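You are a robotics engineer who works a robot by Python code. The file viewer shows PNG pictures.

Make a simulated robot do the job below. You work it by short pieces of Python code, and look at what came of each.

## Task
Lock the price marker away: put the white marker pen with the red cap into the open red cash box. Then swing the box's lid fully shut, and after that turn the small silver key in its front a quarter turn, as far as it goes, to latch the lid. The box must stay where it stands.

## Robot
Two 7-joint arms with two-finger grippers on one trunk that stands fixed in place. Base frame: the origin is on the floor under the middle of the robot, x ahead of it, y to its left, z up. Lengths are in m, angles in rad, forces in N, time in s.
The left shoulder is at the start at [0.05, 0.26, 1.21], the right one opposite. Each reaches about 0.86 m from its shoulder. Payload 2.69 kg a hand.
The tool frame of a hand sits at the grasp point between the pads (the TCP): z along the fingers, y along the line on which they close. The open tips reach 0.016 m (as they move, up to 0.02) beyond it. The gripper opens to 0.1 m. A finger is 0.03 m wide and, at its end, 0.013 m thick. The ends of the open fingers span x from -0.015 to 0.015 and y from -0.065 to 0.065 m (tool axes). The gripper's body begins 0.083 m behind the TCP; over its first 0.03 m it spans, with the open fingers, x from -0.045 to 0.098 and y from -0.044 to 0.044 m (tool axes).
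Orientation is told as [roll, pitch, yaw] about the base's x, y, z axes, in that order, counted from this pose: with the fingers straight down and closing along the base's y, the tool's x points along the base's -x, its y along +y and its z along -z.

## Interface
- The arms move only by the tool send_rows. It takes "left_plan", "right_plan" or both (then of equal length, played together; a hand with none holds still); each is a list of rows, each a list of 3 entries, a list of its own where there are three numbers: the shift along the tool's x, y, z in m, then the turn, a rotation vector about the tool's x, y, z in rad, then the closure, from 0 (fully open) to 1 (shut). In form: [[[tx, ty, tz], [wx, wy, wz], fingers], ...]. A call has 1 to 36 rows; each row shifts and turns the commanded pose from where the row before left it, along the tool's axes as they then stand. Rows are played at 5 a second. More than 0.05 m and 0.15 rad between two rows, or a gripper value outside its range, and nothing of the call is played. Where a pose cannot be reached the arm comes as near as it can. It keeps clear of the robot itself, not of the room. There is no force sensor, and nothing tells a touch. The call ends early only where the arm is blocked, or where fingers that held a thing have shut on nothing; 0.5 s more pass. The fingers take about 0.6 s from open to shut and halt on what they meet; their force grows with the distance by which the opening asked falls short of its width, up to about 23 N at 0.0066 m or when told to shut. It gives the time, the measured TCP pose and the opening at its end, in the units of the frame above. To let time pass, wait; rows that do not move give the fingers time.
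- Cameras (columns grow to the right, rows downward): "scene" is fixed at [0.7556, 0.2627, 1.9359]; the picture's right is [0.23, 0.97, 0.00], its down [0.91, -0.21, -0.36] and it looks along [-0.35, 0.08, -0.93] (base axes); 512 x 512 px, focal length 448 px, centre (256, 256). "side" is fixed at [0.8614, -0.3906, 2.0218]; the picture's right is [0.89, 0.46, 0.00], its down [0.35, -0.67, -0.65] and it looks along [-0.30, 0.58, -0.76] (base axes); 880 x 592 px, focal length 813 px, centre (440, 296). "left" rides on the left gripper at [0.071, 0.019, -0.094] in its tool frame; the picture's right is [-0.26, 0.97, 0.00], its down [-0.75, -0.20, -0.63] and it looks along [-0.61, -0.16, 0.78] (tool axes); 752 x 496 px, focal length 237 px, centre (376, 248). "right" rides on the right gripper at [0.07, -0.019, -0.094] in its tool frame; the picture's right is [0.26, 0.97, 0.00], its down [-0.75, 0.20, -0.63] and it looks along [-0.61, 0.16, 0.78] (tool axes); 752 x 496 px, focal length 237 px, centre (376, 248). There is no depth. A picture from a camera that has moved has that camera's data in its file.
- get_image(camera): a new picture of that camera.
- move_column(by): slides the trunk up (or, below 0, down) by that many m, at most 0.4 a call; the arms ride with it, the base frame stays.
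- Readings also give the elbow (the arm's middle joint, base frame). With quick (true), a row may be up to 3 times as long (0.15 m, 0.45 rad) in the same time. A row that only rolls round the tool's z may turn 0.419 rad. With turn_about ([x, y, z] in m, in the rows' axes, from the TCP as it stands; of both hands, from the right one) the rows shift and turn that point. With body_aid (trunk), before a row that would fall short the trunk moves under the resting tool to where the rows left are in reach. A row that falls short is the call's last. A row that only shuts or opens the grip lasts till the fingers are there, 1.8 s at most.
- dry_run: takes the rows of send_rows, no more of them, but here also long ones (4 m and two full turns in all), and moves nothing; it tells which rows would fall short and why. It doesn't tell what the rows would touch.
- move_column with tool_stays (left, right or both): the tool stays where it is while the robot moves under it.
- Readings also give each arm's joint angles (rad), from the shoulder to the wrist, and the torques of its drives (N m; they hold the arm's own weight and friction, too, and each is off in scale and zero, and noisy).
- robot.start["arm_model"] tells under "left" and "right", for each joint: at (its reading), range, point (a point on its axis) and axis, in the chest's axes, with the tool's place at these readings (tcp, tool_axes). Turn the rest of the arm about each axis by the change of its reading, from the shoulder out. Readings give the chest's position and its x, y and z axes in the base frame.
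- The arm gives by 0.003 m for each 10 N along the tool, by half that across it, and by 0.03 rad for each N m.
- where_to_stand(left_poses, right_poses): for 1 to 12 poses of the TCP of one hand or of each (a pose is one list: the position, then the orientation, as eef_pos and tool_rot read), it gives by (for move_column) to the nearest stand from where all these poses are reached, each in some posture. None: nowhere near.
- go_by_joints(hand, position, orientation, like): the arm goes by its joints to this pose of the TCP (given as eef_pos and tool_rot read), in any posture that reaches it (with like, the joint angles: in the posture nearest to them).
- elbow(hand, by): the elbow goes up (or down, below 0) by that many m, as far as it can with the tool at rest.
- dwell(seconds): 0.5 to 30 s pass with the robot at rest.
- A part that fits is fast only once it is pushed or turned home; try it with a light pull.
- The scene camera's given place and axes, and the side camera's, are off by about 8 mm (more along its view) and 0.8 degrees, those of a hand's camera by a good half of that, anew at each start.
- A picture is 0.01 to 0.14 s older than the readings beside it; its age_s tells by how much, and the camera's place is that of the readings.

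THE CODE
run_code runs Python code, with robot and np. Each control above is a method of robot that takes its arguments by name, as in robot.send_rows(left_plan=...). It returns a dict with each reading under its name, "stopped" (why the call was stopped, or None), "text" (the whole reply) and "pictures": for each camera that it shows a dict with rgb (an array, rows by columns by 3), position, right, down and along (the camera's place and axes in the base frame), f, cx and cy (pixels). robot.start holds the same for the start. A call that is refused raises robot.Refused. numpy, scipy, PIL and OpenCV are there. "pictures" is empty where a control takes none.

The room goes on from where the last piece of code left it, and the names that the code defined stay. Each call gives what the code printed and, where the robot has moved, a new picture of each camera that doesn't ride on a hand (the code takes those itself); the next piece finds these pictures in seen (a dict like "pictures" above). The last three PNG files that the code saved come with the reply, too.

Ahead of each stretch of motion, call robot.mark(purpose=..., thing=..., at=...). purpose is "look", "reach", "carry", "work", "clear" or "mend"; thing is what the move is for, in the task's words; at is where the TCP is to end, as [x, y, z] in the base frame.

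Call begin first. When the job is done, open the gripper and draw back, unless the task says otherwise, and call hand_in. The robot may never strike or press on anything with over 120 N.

Request:
begin()

```text
The code runs in /workdir/runs/start0.
clock: 0.0
left_eef_pos: [0.2896, 0.3379, 1.3665]
left_tool_rot: [-0.002, 0.0, 0.001]
left_finger_gap: 0.1002
left_joint angles: [0.038, 2.255, 0.724, 1.78, -0.651, 1.979, -2.47]
left_joint torques: [3.78, 11.1, 3.02, -3.25, -0.01, -0.06, 0.0]
left_elbow: [0.0536, 0.5069, 1.4278]
right_eef_pos: [0.3753, 0.0185, 1.3097]
right_tool_rot: [0.001, -0.001, 0.0]
right_finger_gap: 0.1
right_joint angles: [2.101, 0.087, -1.271, 1.384, -1.073, 1.967, -1.662]
right_joint torques: [11.9, 3.17, 6.18, -2.85, -0.14, 0.07, 0.06]
right_elbow: [0.3296, -0.27, 1.3792]
trunk travel left (down, up): [-0.268, 0.054]
chest position: [-0.0004, 0.0003, 1.2106]
chest axes: [[1.0, 0.0004, 0.0], [-0.0004, 1.0, 0.0], [0.0, 0.0, 1.0]]
at 0 s; pictures: scene, side
```

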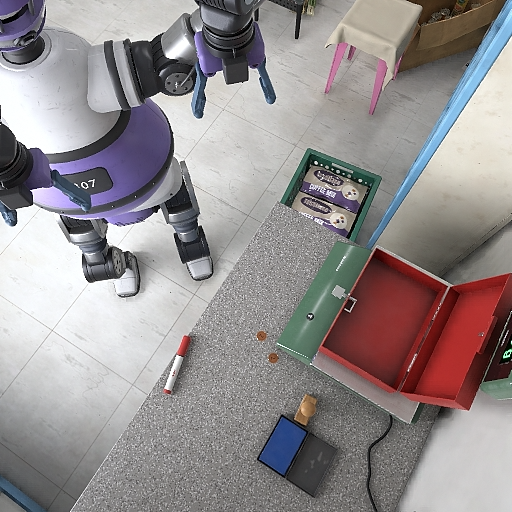

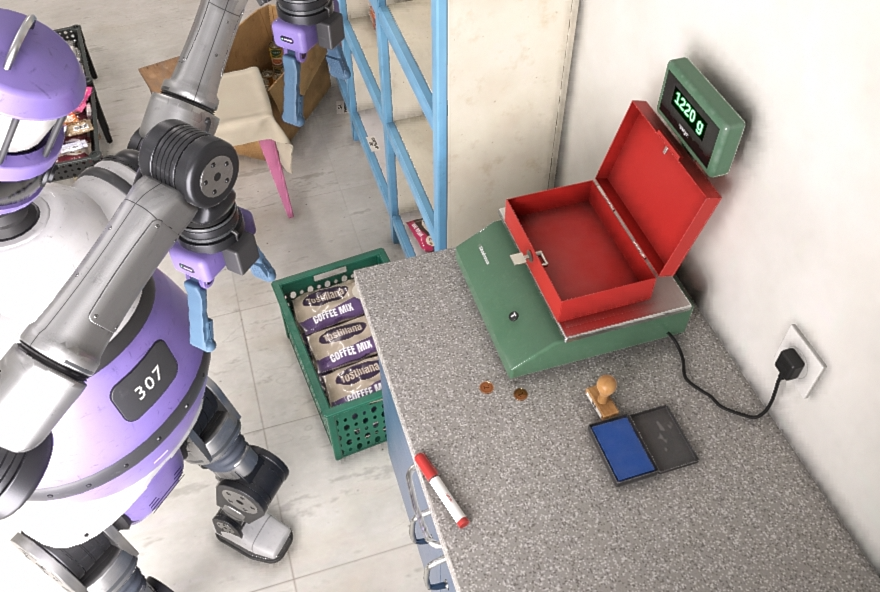

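```python
from PIL import Image
import json
print({k:(v if k not in('pictures',) else list(v)) for k,v in robot.start.items()})
P={}
for c in ['scene','side','left','right']:
    r=robot.get_image(camera=c)
    p=r['pictures'][c]; P[c]=p
    print(c,{k:v for k,v in p.items() if k!='rgb'})
    Image.fromarray(p['rgb']).save(f'{c}0.png')
def crop(p,box,s,name):
    im=Image.fromarray(p['rgb']).crop(box); im=im.resize((im.width*s,im.height*s),Image.LANCZOS); im.save(name)
crop(P['side'],(440,40,780,400),4,'a.png')
```

```text
{'stopped': None, 'text': 'clock: 0.0\nleft_eef_pos: [0.2896, 0.3379, 1.3665]\nleft_tool_rot: [-0.002, 0.0, 0.001]\nleft_finger_gap: 0.1002\nleft_joint angles: [0.038, 2.255, 0.724, 1.78, -0.651, 1.979, -2.47]\nleft_joint torques: [3.78, 11.1, 3.02, -3.25, -0.01, -0.06, 0.0]\nleft_elbow: [0.0536, 0.5069, 1.4278]\nright_eef_pos: [0.3753, 0.0185, 1.3097]\nright_tool_rot: [0.001, -0.001, 0.0]\nright_finger_gap: 0.1\nright_joint angles: [2.101, 0.087, -1.271, 1.384, -1.073, 1.967, -1.662]\nright_joint torques: [11.9, 3.17, 6.18, -2.85, -0.14, 0.07, 0.06]\nright_elbow: [0.3296, -0.27, 1.3792]\ntrunk travel left (down, up): [-0.268, 0.054]\nchest position: [-0.0004, 0.0003, 1.2106]\nchest axes: [[1.0, 0.0004, 0.0], [-0.0004, 1.0, 0.0], [0.0, 0.0, 1.0]]', 'clock': 0.0, 'left_eef_pos': [0.2896, 0.3379, 1.3665], 'left_tool_rot': [-0.002, 0.0, 0.001], 'left_finger_gap': 0.1002, 'left_joint angles': [0.038, 2.255, 0.724, 1.78, -0.651, 1.979, -2.47], 'left_joint torques': [3.78, 11.1, 3.02, -3.25, -0.01, -0.06, 0.0], 'left_elbow': [0.0536, 0.5069, 1.4278], 'right_eef_pos': [0.3753, 0.0185, 1.3097], 'right_tool_rot': [0.001, -0.001, 0.0], 'right_finger_gap': 0.1, 'right_joint angles': [2.101, 0.087, -1.271, 1.384, -1.073, 1.967, -1.662], 'right_joint torques': [11.9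, 3.17, 6.18, -2.85, -0.14, 0.07, 0.06], 'right_elbow': [0.3296, -0.27, 1.3792], 'trunk travel left (down, up)': [-0.268, 0.054], 'chest position': [-0.0004, 0.0003, 1.2106], 'chest axes': [[1.0, 0.0004, 0.0], [-0.0004, 1.0, 0.0], [0.0, 0.0, 1.0]], 'pictures': ['scene', 'right', 'left', 'side'], 'arm_model': {'left': {'at': [0.0377, 2.25427, 0.72361, 1.78058, -0.65101, 1.97938, -2.46964], 'range': [[-1.15192, 2.96706], [-0.40143, 2.56563], [-2.56563, 2.56563], [0.03491, 2.51327], [-2.86234, 2.86234], [-2.00713, 2.00713], [-3.00197, 3.00197]], 'point': [[0.05, 0.1914, 0.0], [0.05, 0.26, 0.0], [0.0476, 0.3368, 0.0625], [0.0568, 0.5075, 0.2191], [0.1329, 0.4625, 0.2744], [0.2893, 0.3384, 0.361], [0.2893, 0.3384, 0.306]], 'axis': [[0.0, -1.0, 0.0], [0.9993, 0.0, 0.0376], [0.0238, -0.7754, -0.631], [0.6834, 0.4733, -0.5558], [-0.7186, 0.5703, -0.398], [0.6216, 0.7833, 0.0001], [-0.0007, 0.0004, 1.0]], 'slides': [False, False, False, False, False, False, False], 'tcp': [0.2894, 0.3384, 0.156], 'tool_axes': [[-1.0, -0.0012, -0.0007], [-0.0012, 1.0, -0.0004], [0.0007, -0.0004, -1.0]]}, 'right': {'at': [2.1019, 0.08727, -1.27043, 1.38317, -1.07338, 1.96629, -1.66208], 'range': [[-1.15192, 2.96706], [-0.40143, 2.56563], [-2.56563, 2.56563], [0.03491, 2.51327], [-2.86234, 2.86234], [-2.00713, 2.00713], [-3.00197, 3.00197]], 'point': [[0.05, -0.1914, 0.0], [0.05, -0.26, 0.0], [0.135, -0.2686, 0.0499], [0.3319, -0.2697, 0.1724], [0.3576, -0.1809, 0.2208], [0.3758, 0.019, 0.3048], [0.3758, 0.019, 0.2498]], 'axis': [[0.0, -1.0, 0.0], [0.5065, 0.0, -0.8623], [0.859, -0.0872, 0.5045], [-0.506, -0.2948, 0.8106], [0.0835, 0.9186, 0.3862], [-0.9959, 0.0906, -0.0001], [0.0002, 0.001, -1.0]], 'slides': [False, False, False, False, False, False, False], 'tcp': [0.3758, 0.0191, 0.0998], 'tool_axes':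 [[-1.0, -0.0005, -0.0002], [-0.0005, 1.0, 0.001], [0.0002, 0.001, -1.0]]}}}
scene {'position': array([0.7556, 0.2627, 1.9359]), 'right': array([0.2277, 0.9737, 0.    ]), 'down': array([ 0.9078, -0.2122, -0.3616]), 'along': array([-0.3521,  0.0823, -0.9323]), 'f': 447.9, 'cx': 256.0, 'cy': 256.0, 'age_s': 0.046}
side {'position': array([ 0.8614, -0.3906,  2.0218]), 'right': array([0.8875, 0.4608, 0.    ]), 'down': array([ 0.3504, -0.6749, -0.6494]), 'along': array([-0.2992,  0.5763, -0.7605]), 'f': 813.3, 'cx': 440.0, 'cy': 296.0, 'age_s': 0.024}
left {'position': array([0.2191, 0.3586, 1.4614]), 'right': array([2.576e-01, 9.663e-01, 8.000e-04]), 'down': array([ 0.7495, -0.2003,  0.6309]), 'along': array([ 0.6098, -0.1619, -0.7759]), 'f': 236.8, 'cx': 376.0, 'cy': 248.0, 'age_s': 0.045}
right {'position': array([3.0590e-01, 7.0000e-04, 1.4041e+00]), 'right': array([-2.587e-01,  9.659e-01,  7.000e-04]), 'down': array([0.7509, 0.2007, 0.6292]), 'along': array([ 0.6076,  0.1633, -0.7773]), 'f': 236.8, 'cx': 376.0, 'cy': 248.0, 'age_s': 0.047}
at 0 s; pictures: left0.png, right0.png, a.png
```

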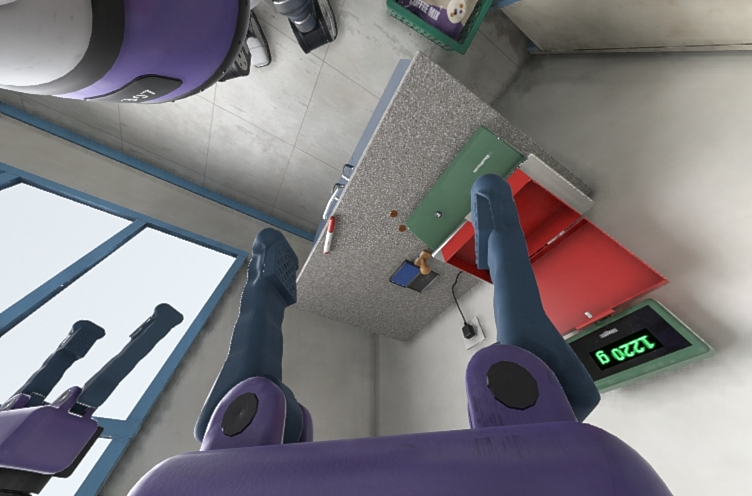

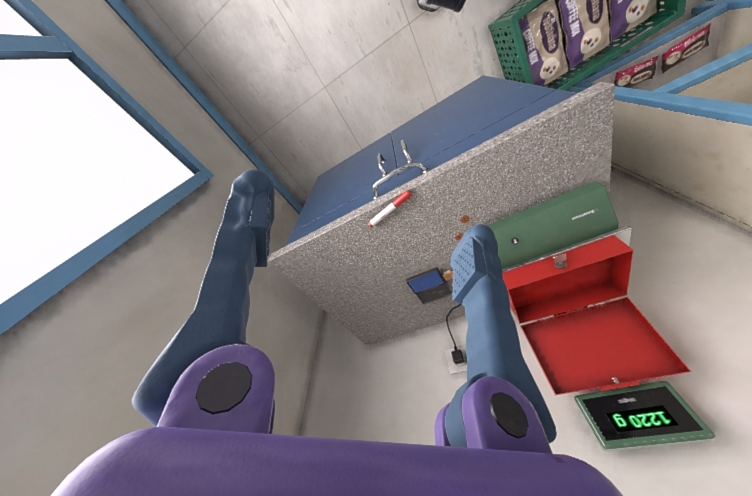

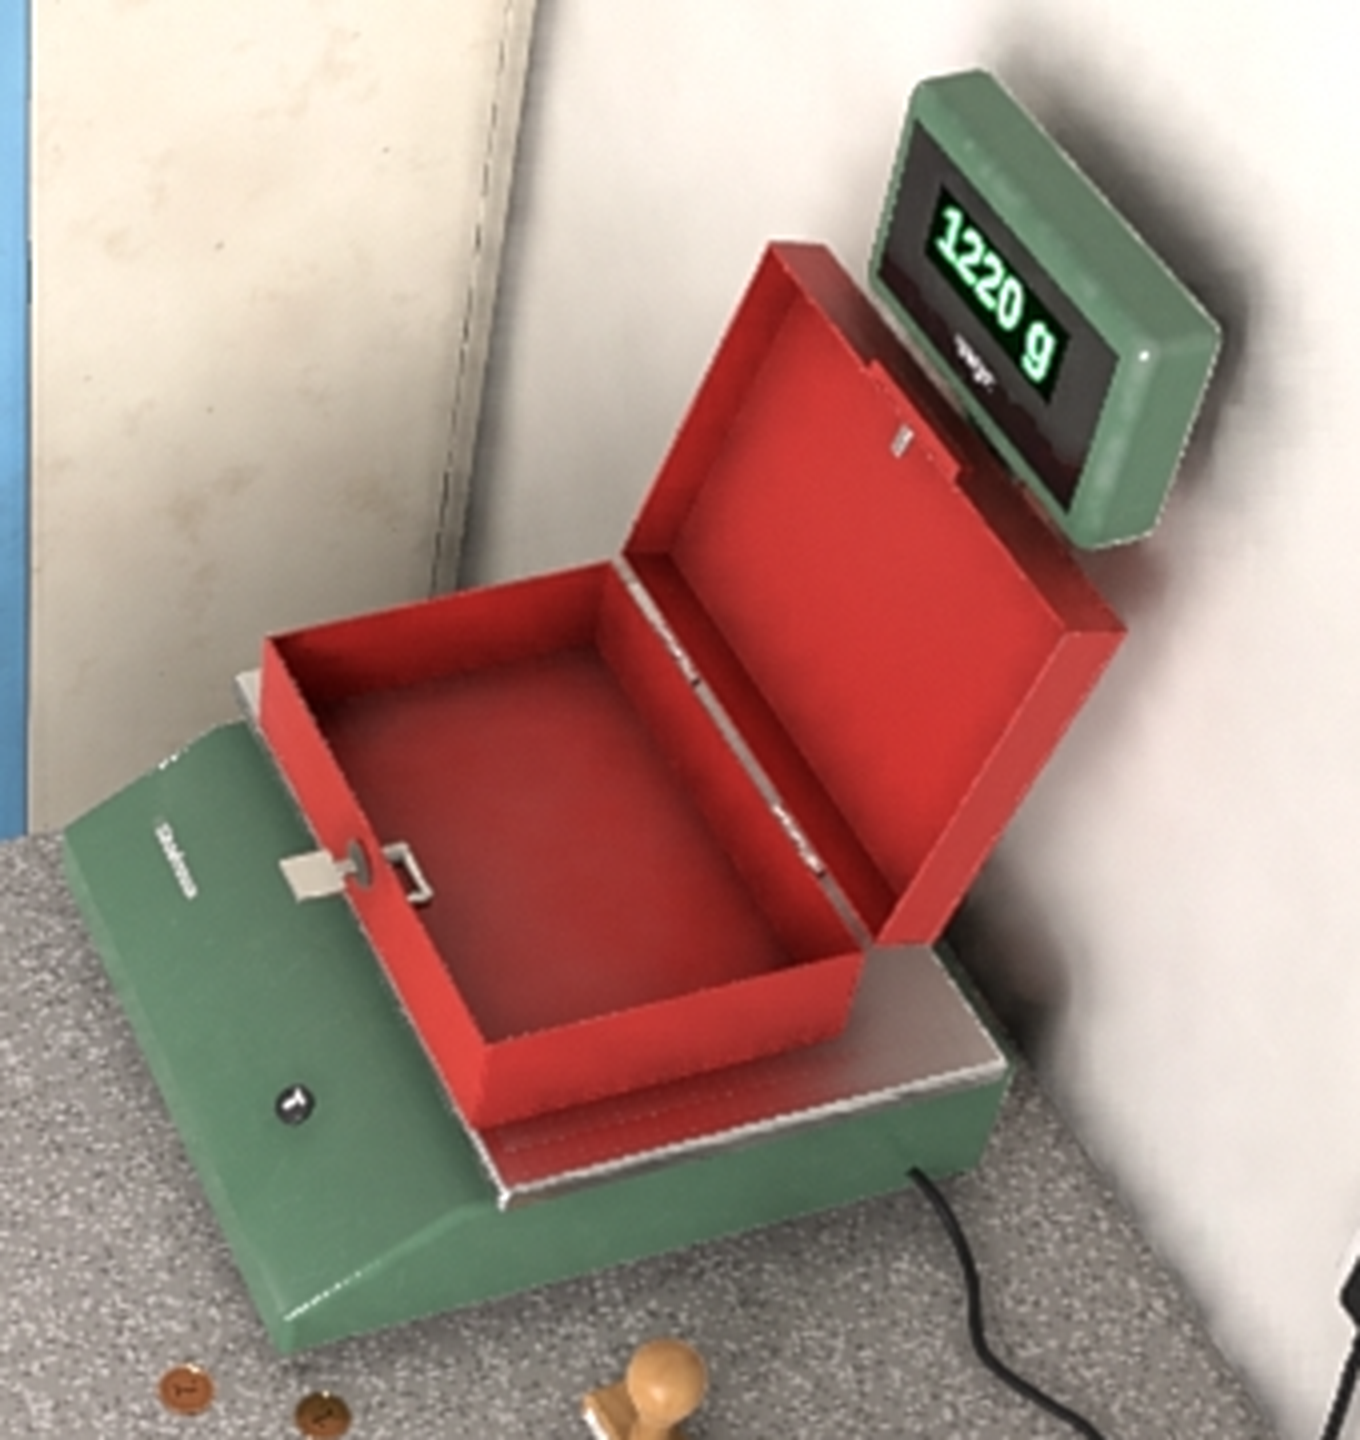

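```python
from PIL import ImageDraw
def gcrop(p,box,s,name,step=10,pts=None):
    im=Image.fromarray(p['rgb']).crop(box); im=im.resize((im.width*s,im.height*s),Image.BICUBIC)
    d=ImageDraw.Draw(im)
    for x in range((box[0]//step+1)*step,box[2],step):
        X=(x-box[0])*s; d.line([(X,0),(X,8)],fill='yellow'); d.text((X+2,8),str(x),fill='yellow')
    for y in range((box[1]//step+1)*step,box[3],step):
        Y=(y-box[1])*s; d.line([(0,Y),(8,Y)],fill='yellow'); d.text((10,Y-5),str(y),fill='yellow')
    if pts is not None:
        for q in pts:
            u,v=proj(p,q); X=(u-box[0])*s;Y=(v-box[1])*s
            d.ellipse([X-3,Y-3,X+3,Y+3],outline='cyan')
    im.save(name)
def proj(p,q):
    d=np.array(q)-p['position']; z=d@p['along']
    return np.array([p['cx']+p['f']*(d@p['right'])/z,p['cy']+p['f']*(d@p['down'])/z])
def ray(p,u,v):
    d=p['along']+p['right']*(u-p['cx'])/p['f']+p['down']*(v-p['cy'])/p['f']; return d/np.linalg.norm(d)
def tri(obs):
    A=np.zeros((3,3));b=np.zeros(3)
    for p,u,v in obs:
        d=ray(p,u,v);M=np.eye(3)-np.outer(d,d);A+=M;b+=M@p['position']
    q=np.linalg.solve(A,b)
    return q,[np.round(proj(p,q)-[u,v],1) for p,u,v in obs]
gcrop(P['scene'],(250,220,512,440),5,'a.png')
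gcrop(P['right'],(440,170,730,460),5,'b.png')
gcrop(P['left'],(380,110,730,400),4,'c.png')
```

```text
at 0 s; pictures: a.png, b.png, c.png
```

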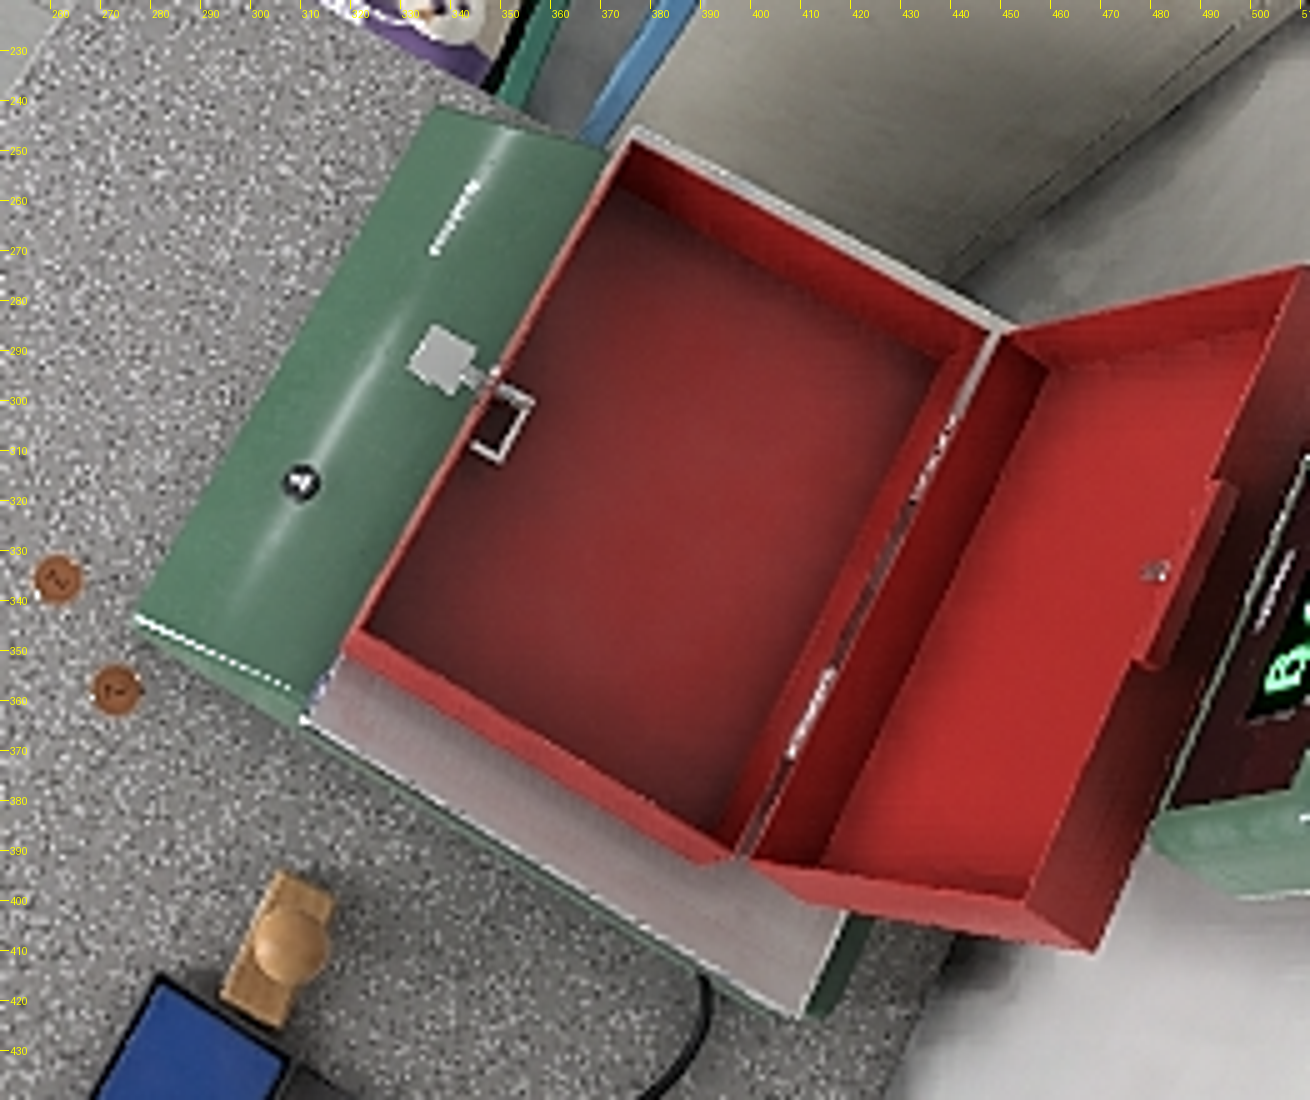

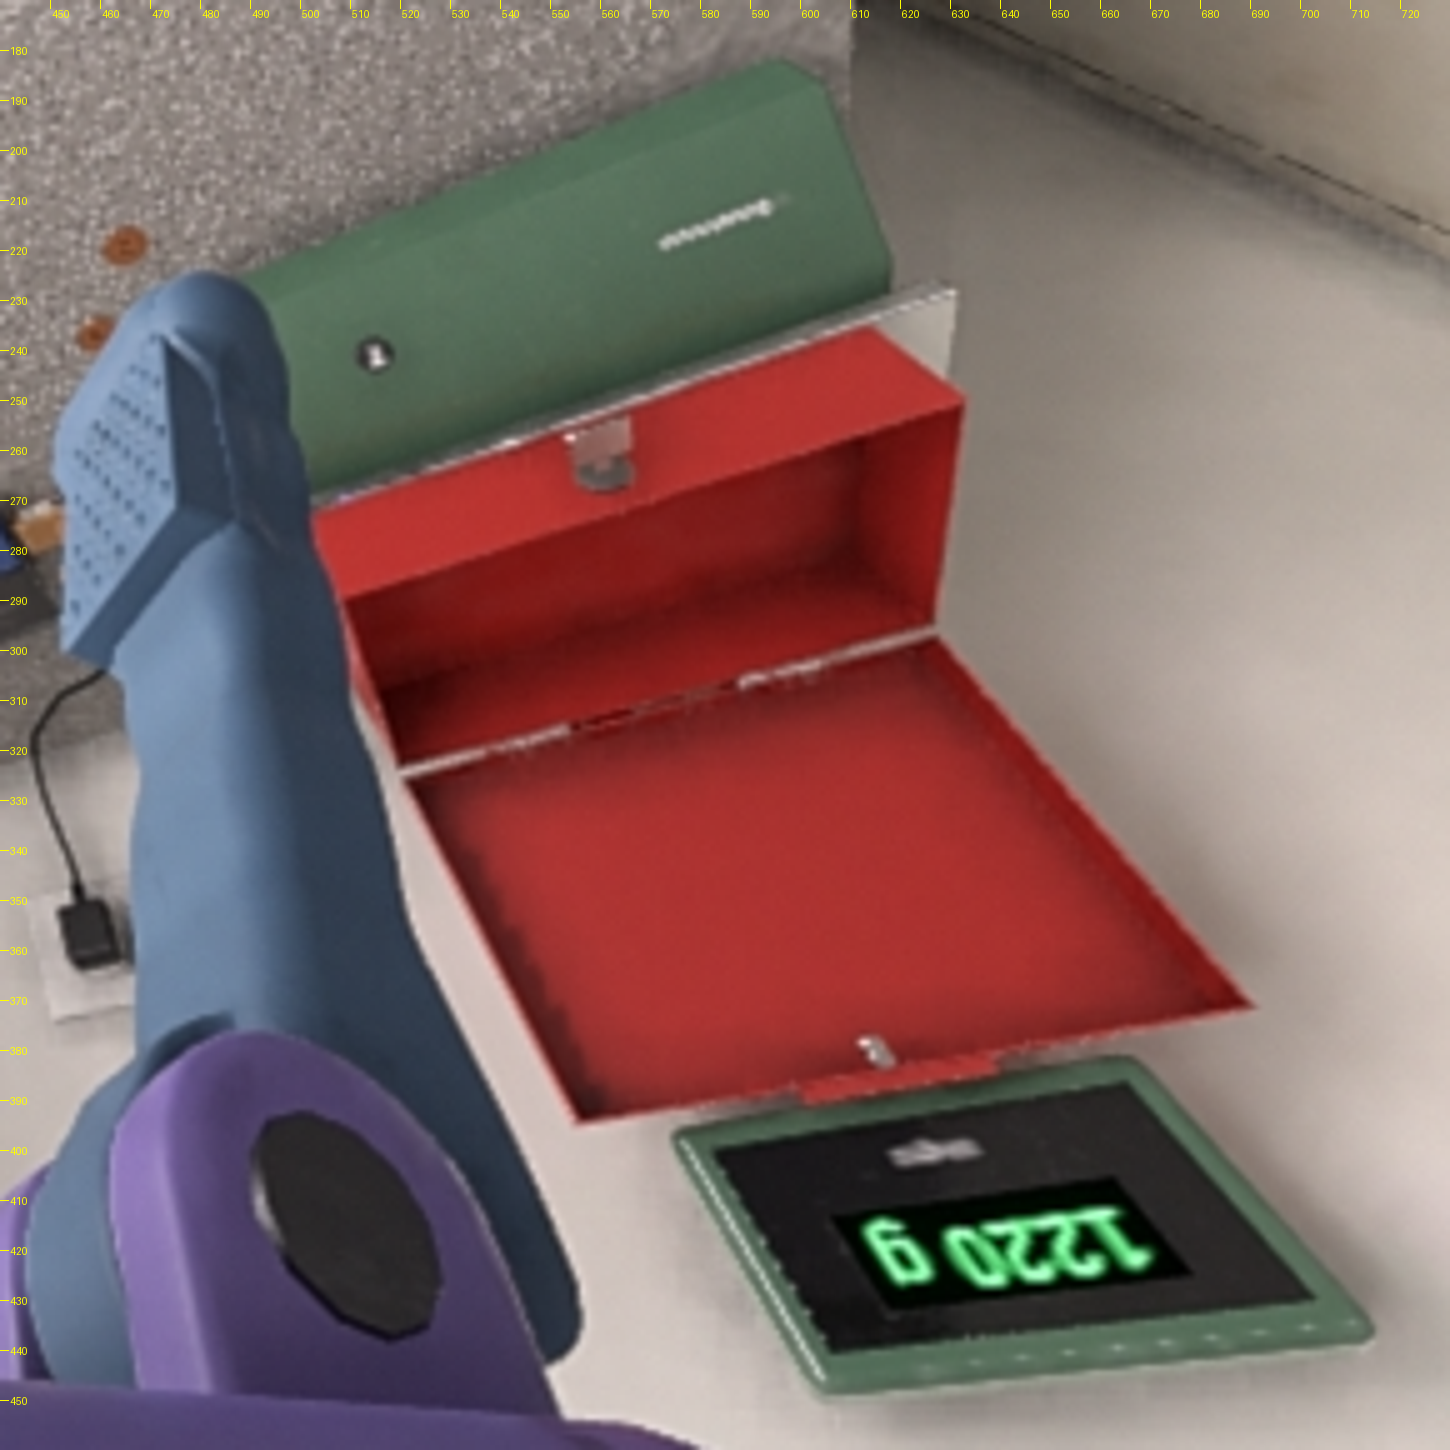

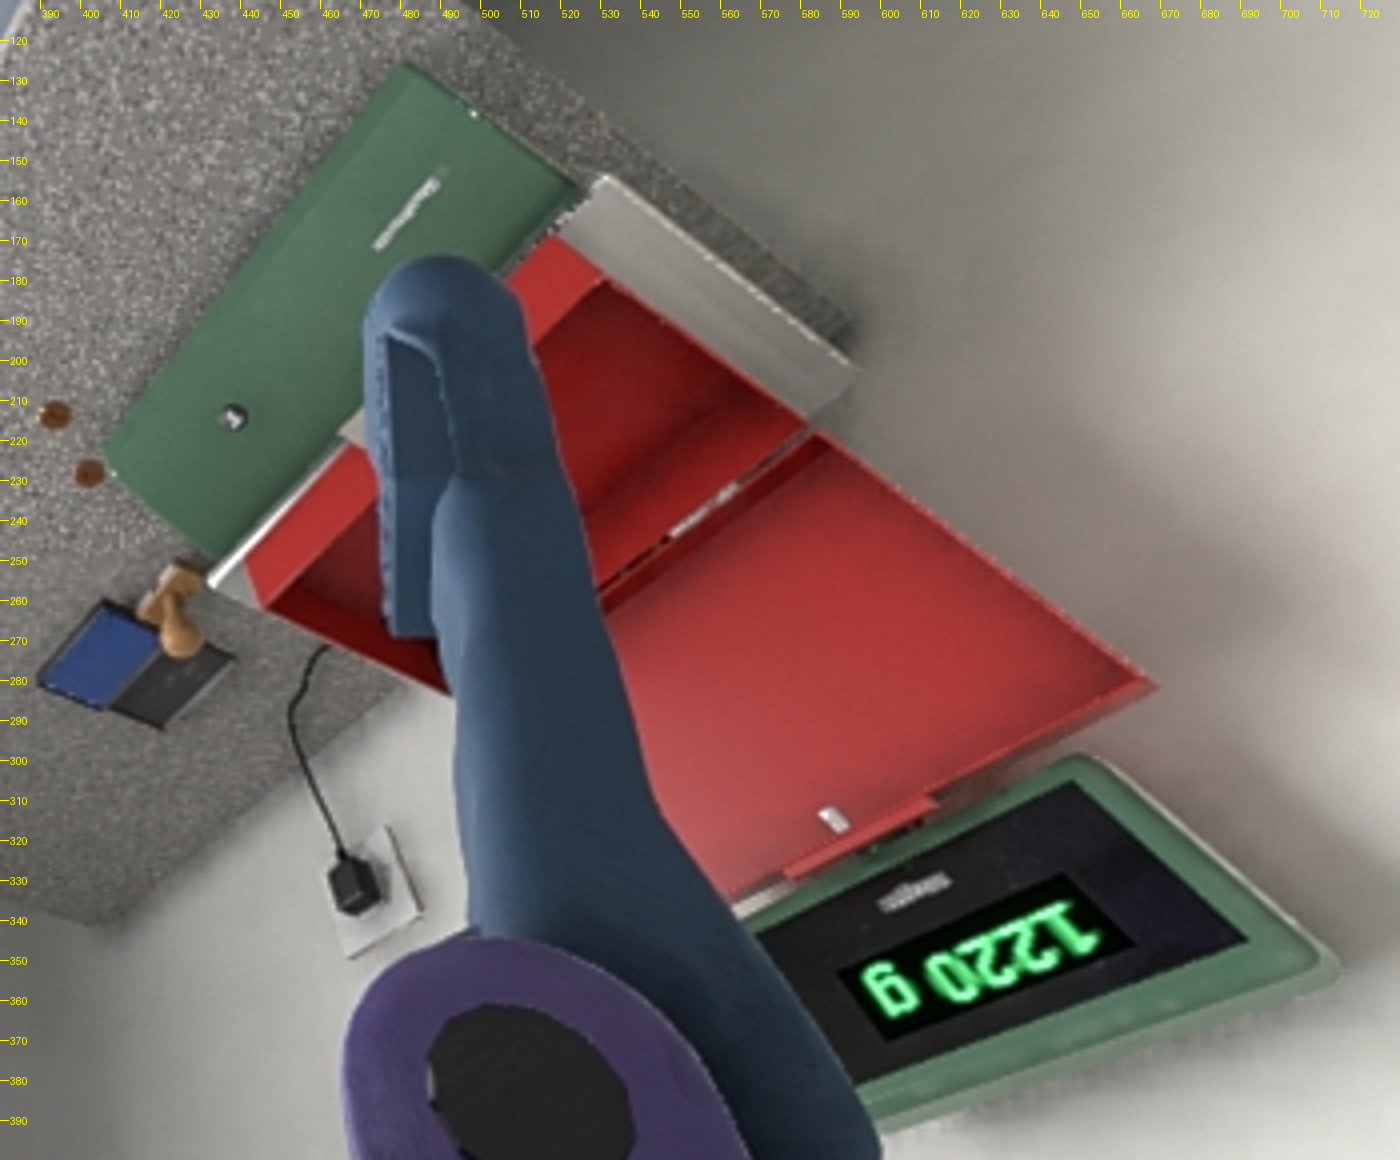

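```python
def tile(specs,name):
    ims=[]
    for p,box,s,pts in specs:
        gcrop(p,box,s,'_t.jpg',pts=pts); ims.append(Image.open('_t.jpg').copy())
    W=sum(i.width for i in ims);H=max(i.height for i in ims)
    o=Image.new('RGB',(W,H));x=0
    for i in ims:o.paste(i,(x,0));x+=i.width
    o.save(name)
tile([(P['scene'],(145,320,215,410),8,None),(P['side'],(400,440,490,540),8,None)],'a.png')
tile([(P['right'],(355,170,430,240),10,None),(P['left'],(300,200,360,270),10,None)],'b.png')
tile([(P['side'],(500,235,560,280),14,None),(P['right'],(540,240,585,285),14,None)],'c.png')
```

```text
at 0 s; pictures: a.png, b.png, c.png
```

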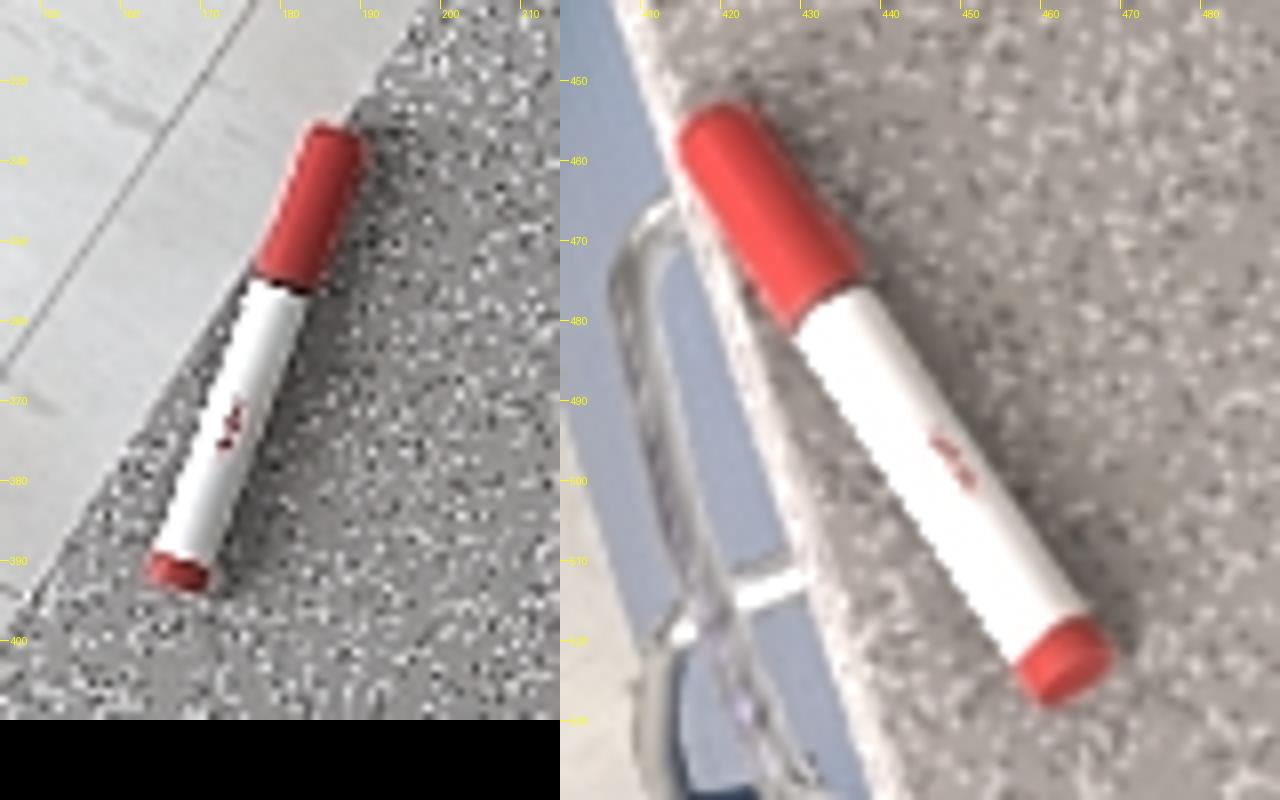

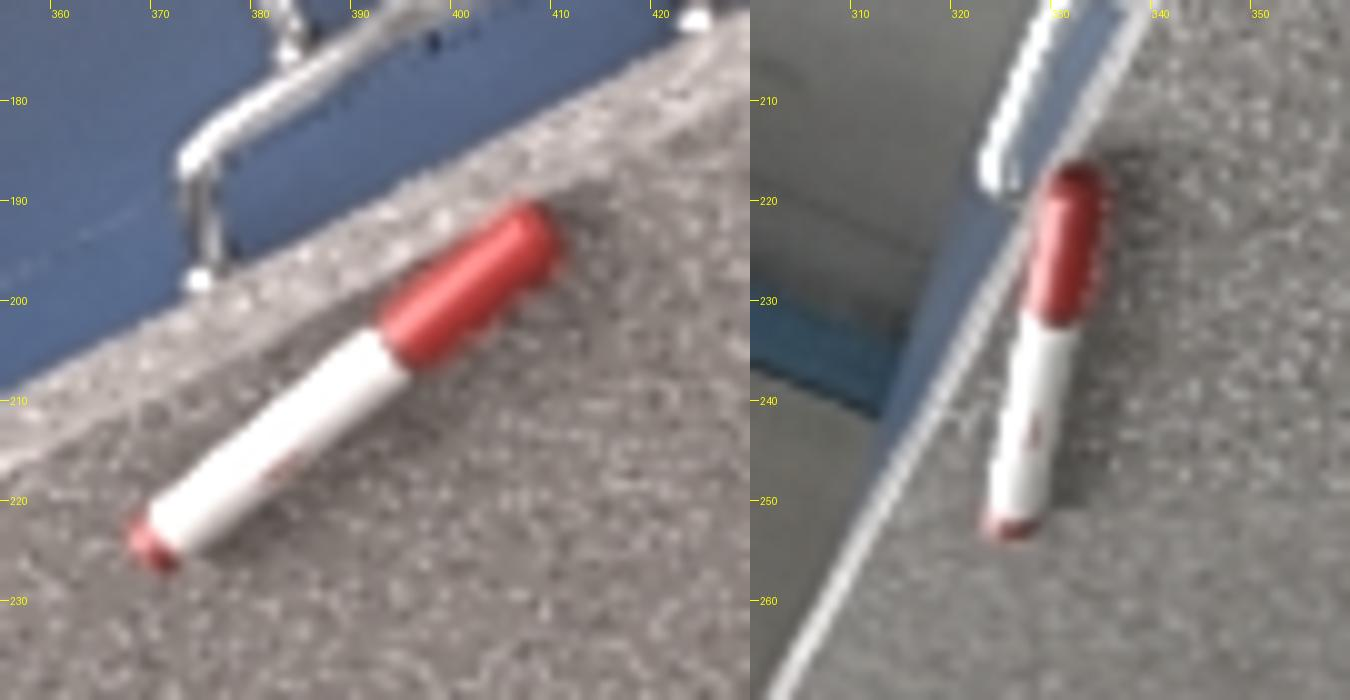

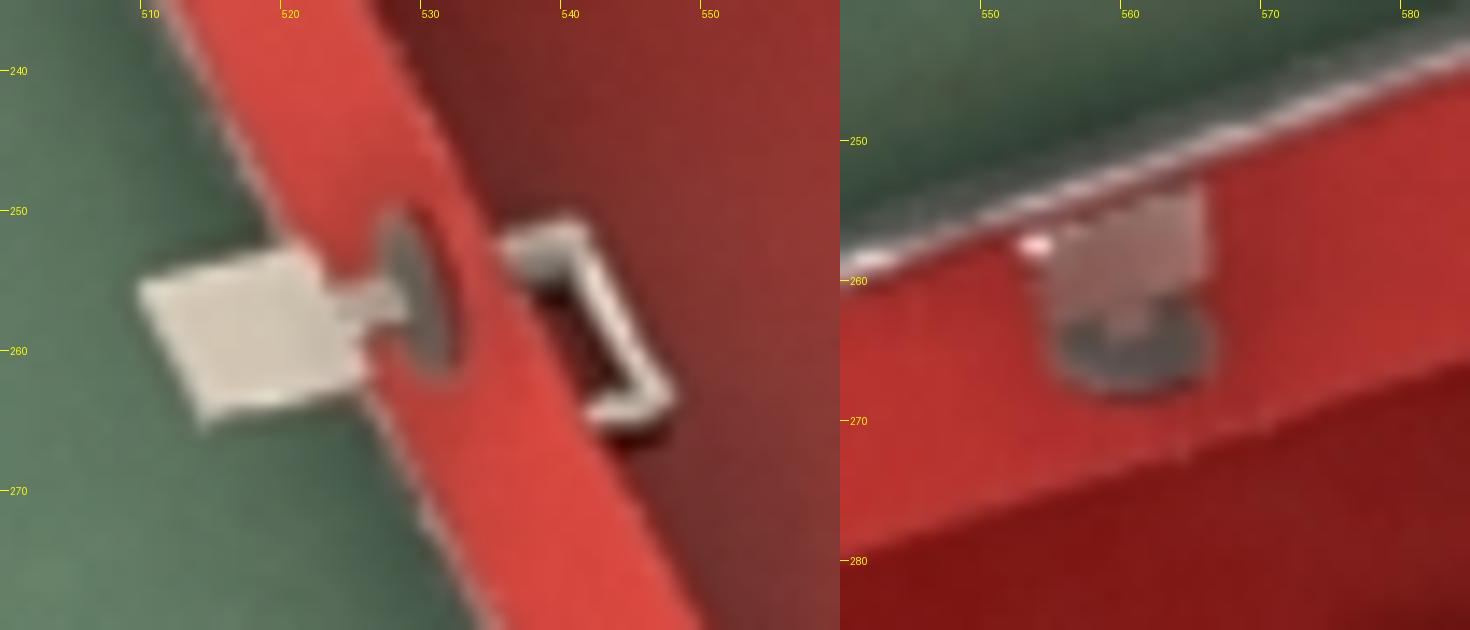

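```python
from scipy.spatial.transform import Rotation as Rot
from scipy.optimize import least_squares
np.set_printoptions(precision=4,suppress=True,linewidth=160)
R0=np.diag([-1.,1,-1])
def Rtool(rpy): return Rot.from_euler('xyz',rpy).as_matrix()@R0
def rpy_of(R): return Rot.from_matrix(R@R0.T).as_euler('xyz')
V={} # views: name -> (pic, camname)
for c in P: V[c]=(P[c],c)
O={
'FLt':dict(side=(507,199.25),scene=(376.4,248),right=(633,249.6),left=(531.5,179.5)),
'FRt':dict(side=(561.75,301.25),scene=(321.6,345.4),right=(508.6,290),left=(446.25,262)),
'HL':dict(side=(595,179),scene=(449.4,286),right=(627.4,296),left=(583,216.75)),
'HR':dict(side=(657.5,277),scene=(398.4,391.6),right=(520,324.6)),
'LidL':dict(side=(633,100.25),scene=(510.6,273),right=(691.2,371.2),left=(669.5,281.5)),
'LidR':dict(side=(706.5,198),scene=(455,400),right=(555.6,394.8)),
'LidTR':dict(side=(721.75,197.5),scene=(469.4,410.6)),
'T':dict(side=(513.5,316),scene=(310.2,316.6),right=(515,241),left=(438.25,214.25)),
'c1':dict(side=(486.5,387.5),scene=(261.6,335.8),right=(465,219),left=(393.75,213.5)),
'c2':dict(side=(520.5,393.75),scene=(273.2,358),left=(402.5,228.25)),
'FLb':dict(right=(614.4,235),left=(518.75,168.75),side=(505,220.5)),
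'FRb':dict(side=(559.5,322),scene=(318.4,351),left=(440.75,250)),
'kFL':dict(side=(509.8,255.4),scene=(337.2,284.8),right=(565.9,253.2)),
'kFR':dict(side=(514.5,265.7),scene=(331.6,294),right=(553.6,257.1),left=(464.5,218)),
'kBL':dict(side=(521.8,252.4),scene=(345.4,289.4)),
'kBR':dict(side=(526.6,262.5),scene=(340.4,299.2)),
'lock':dict(side=(530,256.2),right=(560.9,264.9)),
'mcap':dict(scene=(187.1,336),side=(419,454.8),right=(409.5,192.2),left=(332.8,217.2)),
'mtail':dict(scene=(167.1,392.5),side=(464,524),right=(369.8,224.8),left=(326.2,253)),
'mj':dict(scene=(180.25,355),side=(433.1,478.1),right=(394.7,205),left=(330.3,231.8)),
'pFR':dict(side=(566.25,338.75),scene=(310.6,363.6),left=(432.5,255.75)),
'pFL':dict(side=(499.25,209.25),right=(631,228.2),left=(531.25,154.25)),
'pBR':dict(side=(691.25,306.25),scene=(409.4,423.2)),
'dTL':dict(side=(669.25,70),right=(703.2,429.6),left=(692.25,345)),
'dTR':dict(side=(719.5,128.75),right=(606.4,440.6)),
'dBR':dict(side=(707.5,168.25),right=(582.8,400.4),scene=(484,381.6)),
'dBL':dict(side=(659.5,108.25),right=(666,386.2),left=(648.5,305)),
}
CAMS=['scene','side','left','right']
def corr(p,e):
    A=np.stack([p['right'],p['down'],p['along']],1)
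    U,_,Vt=np.linalg.svd(A);A=U@Vt
    B=A@Rot.from_rotvec(e[3:]).as_matrix()
    q=dict(p);q['position']=p['position']+A@e[:3];q['right'],q['down'],q['along']=B.T
    return q
def BA(show=True,extra=None):
    global X,E,C
    names=list(O)
    x0=np.concatenate([np.zeros(24)]+[tri([(V[v][0],*uv) for v,uv in O[n].items()])[0] for n in names])
    sig=np.array([[.005,.005,.009,.008,.008,.008]]*2+[[.003,.003,.004,.005,.005,.005]]*2).ravel()
    def f(x):
        e=dict(zip(CAMS,x[:24].reshape(4,6)));C={v:corr(p,e[c]) for v,(p,c) in V.items()}
        r=[x[:24]/sig]
        for i,n in enumerate(names):
            for v,uv in O[n].items(): r.append((proj(C[v],x[24+3*i:27+3*i])-uv)/0.6)
        if extra: r.append(extra(dict(zip(names,x[24:].reshape(-1,3))),C))
        return np.concatenate(r)
    s=least_squares(f,x0,loss='soft_l1',f_scale=2)
    E=dict(zip(CAMS,s.x[:24].reshape(4,6)));C={v:corr(p,E[c]) for v,(p,c) in V.items()}
    X=dict(zip(names,s.x[24:].reshape(-1,3)))
    sd=np.sqrt(np.diag(np.linalg.inv(s.jac.T@s.jac)))[24:].reshape(-1,3)
    if show:
        for c in E:print(c,E[c])
        for i,n in enumerate(names):print(n,X[n],sd[i],{v:np.round(proj(C[v],X[n])-uv,1).tolist() for v,uv in O[n].items()})
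BA()
```

```text
scene [-0.0001  0.0021  0.0009 -0.0101 -0.0021  0.0052]
side [ 0.0008  0.0017 -0.0014 -0.0062 -0.0096  0.0031]
left [-0.0018 -0.001  -0.0017  0.0016 -0.0006  0.0029]
right [ 0.0017  0.0012  0.0004 -0.0033  0.0026  0.0001]
FLt [0.4689 0.5955 1.0311] [0.0033 0.0043 0.0047] {'side': [0.1, 0.2], 'scene': [0.1, 0.1], 'right': [0.3, 0.5], 'left': [-0.3, -0.4]}
FRt [0.6431 0.4219 1.031 ] [0.0036 0.0034 0.0044] {'side': [-0.2, -0.0], 'scene': [0.5, 0.2], 'right': [0.1, -0.1], 'left': [-0.4, 0.2]}
HL [0.5873 0.715  1.0319] [0.0038 0.0052 0.005 ] {'side': [-0.6, 0.2], 'scene': [-0.3, 0.7], 'right': [-0.2, 0.0], 'left': [1.1, 0.2]}
HR [0.762  0.5403 1.031 ] [0.0043 0.0041 0.0048] {'side': [0.1, 0.1], 'scene': [-0.0, -0.1], 'right': [0.1, 0.1]}
LidL [0.6197 0.7479 1.1938] [0.0037 0.0051 0.0041] {'side': [-0.0, -0.3], 'scene': [0.6, 0.1], 'right': [0.5, 0.8], 'left': [-1.4, -0.9]}
LidR [0.7941 0.5727 1.1919] [0.0042 0.0041 0.0039] {'side': [0.2, -0.1], 'scene': [-0.3, 0.1], 'right': [0.3, -0.2]}
LidTR [0.8139 0.592  1.1849] [0.0044 0.0045 0.0045] {'side': [0.5, 0.1], 'scene': [-0.2, -0.4]}
T [0.5622 0.4306 0.9379] [0.0035 0.0036 0.0051] {'side': [0.1, -0.0], 'scene': [-0.0, -0.1], 'right': [-0.1, -0.2], 'left': [0.1, 0.1]}
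c1 [0.5678 0.3168 0.8748] [0.0036 0.0033 0.0055] {'side': [-0.0, 0.0], 'scene': [0.0, -0.1], 'right': [0.0, -0.0], 'left': [0.1, 0.1]}
c2 [0.6241 0.331  0.8755] [0.0038 0.0034 0.0057] {'side': [0.1, 0.1], 'scene': [0.1, -0.3], 'left': [0.0, 0.1]}
FLb [0.468  0.5957 0.9797] [0.0034 0.0045 0.0052] {'right': [-0.2, -0.0], 'left': [-0.2, -0.1], 'side': [0.1, -0.4]}
FRb [0.6457 0.4202 0.9809] [0.0037 0.0035 0.0049] {'side': [-0.1, 0.2], 'scene': [0.1, -0.1], 'left': [0.2, 0.2]}
kFL [0.5228 0.4932 1.0104] [0.0033 0.0039 0.0048] {'side': [0.4, -0.1], 'scene': [-0.3, -0.1], 'right': [0.1, -0.2]}
kFR [0.5395 0.4758 1.0099] [0.0034 0.0036 0.0046] {'side': [0.4, -0.1], 'scene': [-0.3, -0.2], 'right': [0.1, -0.2], 'left': [-0.1, 0.0]}
kBL [0.5377 0.5075 1.0115] [0.0035 0.0042 0.0055] {'side': [-0.1, -0.0], 'scene': [0.0, 0.1]}
kBR [0.5546 0.491  1.0102] [0.0036 0.0041 0.0055] {'side': [0.3, 0.1], 'scene': [-0.1, -0.3]}
lock [0.554  0.5052 1.0126] [0.0035 0.0042 0.005 ] {'side': [0.0, -0.2], 'right': [-0.2, -0.1]}
mcap [0.53   0.1474 0.8844] [0.0034 0.003  0.0053] {'scene': [0.6, 0.1], 'side': [-0.6, 0.3], 'right': [0.2, 0.2], 'left': [0.1, 0.5]}
mtail [0.6448 0.0785 0.884 ] [0.0038 0.0031 0.0052] {'scene': [-0.4, 0.3], 'side': [0.1, -0.2], 'right': [0.0, 0.2], 'left': [-0.2, -0.7]}
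mj [0.5701 0.1224 0.887 ] [0.0035 0.003  0.0052] {'scene': [-0.2, 0.2], 'side': [0.3, -0.3], 'right': [-0.1, -0.1], 'left': [-0.4, -0.5]}
pFR [0.6667 0.3981 0.9745] [0.0038 0.0035 0.005 ] {'side': [-0.4, 0.2], 'scene': [0.1, 0.1], 'left': [0.4, 0.3]}
pFL [0.4451 0.6188 0.9771] [0.0033 0.0046 0.0052] {'side': [-0.3, 0.0], 'right': [-0.2, 0.1], 'left': [0.2, 0.0]}
pBR [0.8256 0.5594 0.9713] [0.0048 0.0046 0.0057] {'side': [-0.1, -0.0], 'scene': [0.1, 0.1]}
dTL [0.6692 0.731  1.2777] [0.0038 0.0049 0.0037] {'side': [-0.1, -0.1], 'right': [-0.1, -0.4], 'left': [0.1, 0.3]}
dTR [0.7778 0.6222 1.2784] [0.0041 0.0045 0.0037] {'side': [0.0, 0.2], 'right': [0.2, 0.1]}
dBR [0.7781 0.6227 1.2047] [0.0042 0.0044 0.0039] {'side': [-0.0, -0.3], 'right': [-0.4, -0.1], 'scene': [0.0, -0.1]}
dBL [0.6684 0.731  1.2041] [0.0039 0.005  0.004 ] {'side': [-0.2, 0.4], 'right': [-0.1, -0.0], 'left': [0.3, 0.2]}
at 0 s; pictures: none, as the robot has not moved
```

```python
def setframe():
    global n_,w_,F0,Z
    d=(X['FLt']-X['FRt'])+(X['HL']-X['HR'])+(X['LidL']-X['LidR']);d[2]=0;w_=d/np.linalg.norm(d)
    Z=np.array([0,0,1.]);n_=np.cross(w_,Z);F0=(X['FLt']+X['FRt'])/2;F0[2]=0
setframe()
def tob(q): return np.array([(q-F0)@n_,(q-F0)@w_,q[2]])
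def frb(n,w,z): return F0+n*n_+w*w_+z*Z
print(n_,w_,F0)
for k in X:print(k,tob(X[k]))
def onplane(p,u,v,nrm,q0):
    d=ray(p,u,v);return p['position']+d*((q0-p['position'])@nrm)/(d@nrm)
def onz(p,u,v,z): return onplane(p,u,v,Z,Z*z)
def vert(obs):
    A=[];b=[]
    for p,u,v in obs:
        d=ray(p,u,v)[:2];m=np.array([-d[1],d[0]])/np.linalg.norm(d);A.append(m);b.append(m@p['position'][:2])
    return np.linalg.lstsq(np.array(A),np.array(b),rcond=None)[0]
q=vert([(C['scene'],372,245),(C['scene'],505,20),(C['side'],440,10),(C['side'],441,240),(C['right'],620,94),(C['right'],745,112)]);print('upright',q,tob(np.r_[q,0]))
q=vert([(C['scene'],442,276),(C['scene'],500,226),(C['side'],573,5),(C['side'],553,185),(C['left'],535,52)]);print('panel back',q,tob(np.r_[q,0]))
for nm,uv in dict(corner=(355,270),wall1=(715,335),wall2=(878,570),edge=(455,590),scaleFR=(512,378)).items(): q=onz(C['side'],*uv,0.875);print(nm,q,tob(q))
for nm,o in dict(tabL0=dict(side=(656,132),scene=(492.5,316),right=(637.5,381),left=(612,308)),tabL1=dict(side=(658,130),scene=(495.8,316.4),right=(639.4,383.6),left=(614.5,311)),tabR1=dict(side=(680.3,157),scene=(480.5,353.6),right=(601.2,390.2),left=(577,330.5)),tabR0=dict(side=(678,160),scene=(476,352),right=(599.6,387.2),left=(575.5,327.5)),hook=dict(side=(665.7,150),scene=(481,334),right=(615,380),left=(588.3,314.7)),hBL=dict(side=(541,251.5),scene=(356.5,300)),hBR=dict(side=(547.5,263.5),scene=(350,312.2)),dispTL=dict(side=(669.5,60.5),right=(714,437),left=(710,350)),dispBL=dict(side=(657,110),right=(666,381),left=(650,298))).items():
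    q,r=tri([(C[v],*uv) for v,uv in o.items()]);print(nm,tob(q),r)
print('shoulder',tob(np.array([.05,.26,1.21])))
AM=robot.start['arm_model']['left']
at=np.array(AM['at']);PT=np.array(AM['point']);AX=np.array(AM['axis']);AX/=np.linalg.norm(AX,axis=1)[:,None];RG=np.array(AM['range'])
def fk(q,chest=np.array([0,0,1.2106]),full=False):
    R=np.eye(3);t=np.zeros(3);ps=[];axs=[]
    for i in range(7):
        ps.append(R@PT[i]+t+chest);axs.append(R@AX[i])
        Ri=Rot.from_rotvec(AX[i]*(q[i]-at[i])).as_matrix()
        t=t+R@(PT[i]-Ri@PT[i]);R=R@Ri
    p=R@np.array(AM['tcp'])+t+chest;Rt=R@np.array(AM['tool_axes']).T
    return (p,Rt,np.array(ps),np.array(axs)) if full else (p,Rt)
print(fk(np.zeros(7),full=True))
```

```text
[ 0.7073  0.7069 -0.    ] [-0.7069  0.7073  0.    ] [0.556  0.5087 0.    ]
FLt [-0.0002  0.123   1.0311]
FRt [ 0.0002 -0.123   1.031 ]
HL [0.168  0.1238 1.0319]
HR [ 0.168  -0.1233  1.031 ]
LidL [0.2141 0.1241 1.1938]
LidR [ 0.2136 -0.1231  1.1919]
LidTR [ 0.2413 -0.1234  1.1849]
T [-0.0508 -0.0597  0.9379]
c1 [-0.1273 -0.1442  0.8748]
c2 [-0.0775 -0.1738  0.8755]
FLb [-0.0008  0.1237  0.9797]
FRb [ 0.0009 -0.126   0.9809]
kFL [-0.0344  0.0125  1.0104]
kFR [-0.0349 -0.0116  1.0099]
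kBL [-0.0138  0.0121  1.0115]
kBR [-0.0135 -0.0116  1.0102]
lock [-0.0039 -0.0011  1.0126]
mcap [-0.2738 -0.2372  0.8844]
mtail [-0.2413 -0.3671  0.884 ]
mj [-0.2631 -0.2832  0.887 ]
pFR [ 0.0001 -0.1565  0.9745]
pFL [-0.0006  0.1562  0.9771]
pBR [ 0.2265 -0.1547  0.9713]
dTL [0.2372 0.0772 1.2777]
dTR [ 0.2371 -0.0765  1.2784]
dBR [ 0.2376 -0.0763  1.2047]
dBL [0.2366 0.0777 1.2041]
upright [0.1813 0.8838] [0.0001 0.5302 0.    ]
panel back [0.395  1.0775] [0.2882 0.5161 0.    ]
corner [0.2312 0.4428 0.875 ] [-0.2763  0.183   0.875 ]
wall1 [0.8784 0.6017 0.875 ] [ 0.2938 -0.1622  0.875 ]
wall2 [1.1992 0.2919 0.875 ] [ 0.3017 -0.608   0.875 ]
edge [ 0.6759 -0.0123  0.875 ] [-0.2835 -0.4533  0.875 ]
scaleFR [0.598 0.354 0.875] [-0.0797 -0.1391  0.875 ]
tabL0 [0.2137 0.0361 1.1928] [array([1. , 0.4]), array([-0.4, -0.5]), array([ 0.8, -0.4]), array([-0.2,  0.6])]
tabL1 [0.2165 0.0358 1.1973] [array([ 1.3, -0.1]), array([-0.8, -0.5]), array([ 0.5, -0.2]), array([-0.1,  0.1])]
tabR1 [ 0.2172 -0.0355  1.1979] [array([0.9, 0.3]), array([-1. , -0.7]), array([-0.1,  0.3]), array([ 0.6, -0.2])]
tabR0 [ 0.2136 -0.0348  1.1928] [array([0.2, 0.1]), array([ 0.1, -0.2]), array([0.2, 0.2]), array([-0.3, -0.1])]
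hook [ 0.2118 -0.0003  1.185 ] [array([-0. ,  0.5]), array([-0.3,  0.2]), array([0.4, 0.1]), array([0.5, 0.2])]
hBL [0.0172 0.003  1.0129] [array([-0.2, -0.1]), array([0.1, 0.2])]
hBR [ 0.0171 -0.0277  1.0145] [array([0.1, 0. ]), array([-0. , -0.1])]
dispTL [0.2409 0.0858 1.2888] [array([ 0.6, -0.2]), array([ 1.3, -0.5]), array([-1.4,  0.5])]
dispBL [0.2392 0.0864 1.1942] [array([0.1, 0.2]), array([ 0.3, -0.3]), array([0.1, 0.4])]
shoulder [-0.5337  0.1817  1.21  ]
(array([0.05  , 0.26  , 0.3556]), array([[-1.    , -0.    , -0.0003],
       [-0.    ,  1.    ,  0.    ],
       [ 0.0003,  0.    , -1.    ]]), array([[0.05  , 0.1914, 1.2106],
       [0.05  , 0.26  , 1.2106],
       [0.0499, 0.26  , 1.1116],
       [0.07  , 0.26  , 0.8806],
       [0.0501, 0.26  , 0.7782],
       [0.05  , 0.26  , 0.5606],
       [0.0501, 0.26  , 0.5056]]), array([[ 0.    , -1.    ,  0.    ],
       [ 1.    ,  0.    , -0.0001],
       [ 0.0001,  0.    ,  1.    ],
       [-0.0001, -1.    ,  0.    ],
       [ 0.0002, -0.    ,  1.    ],
       [-0.    , -1.    , -0.    ],
       [ 0.0003, -0.    ,  1.    ]]))
at 0 s; pictures: none, as the robot has not moved
```

```python
tile([(P['scene'],(180,0,290,130),6,None),(P['side'],(160,200,290,360),5,None)],'a.png')
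gcrop(P['left'],(170,150,620,470),3,'b.png',step=20)
gcrop(P['right'],(120,150,570,470),3,'c.png',step=20)
```

```text
at 0 s; pictures: a.png, b.png, c.png
```

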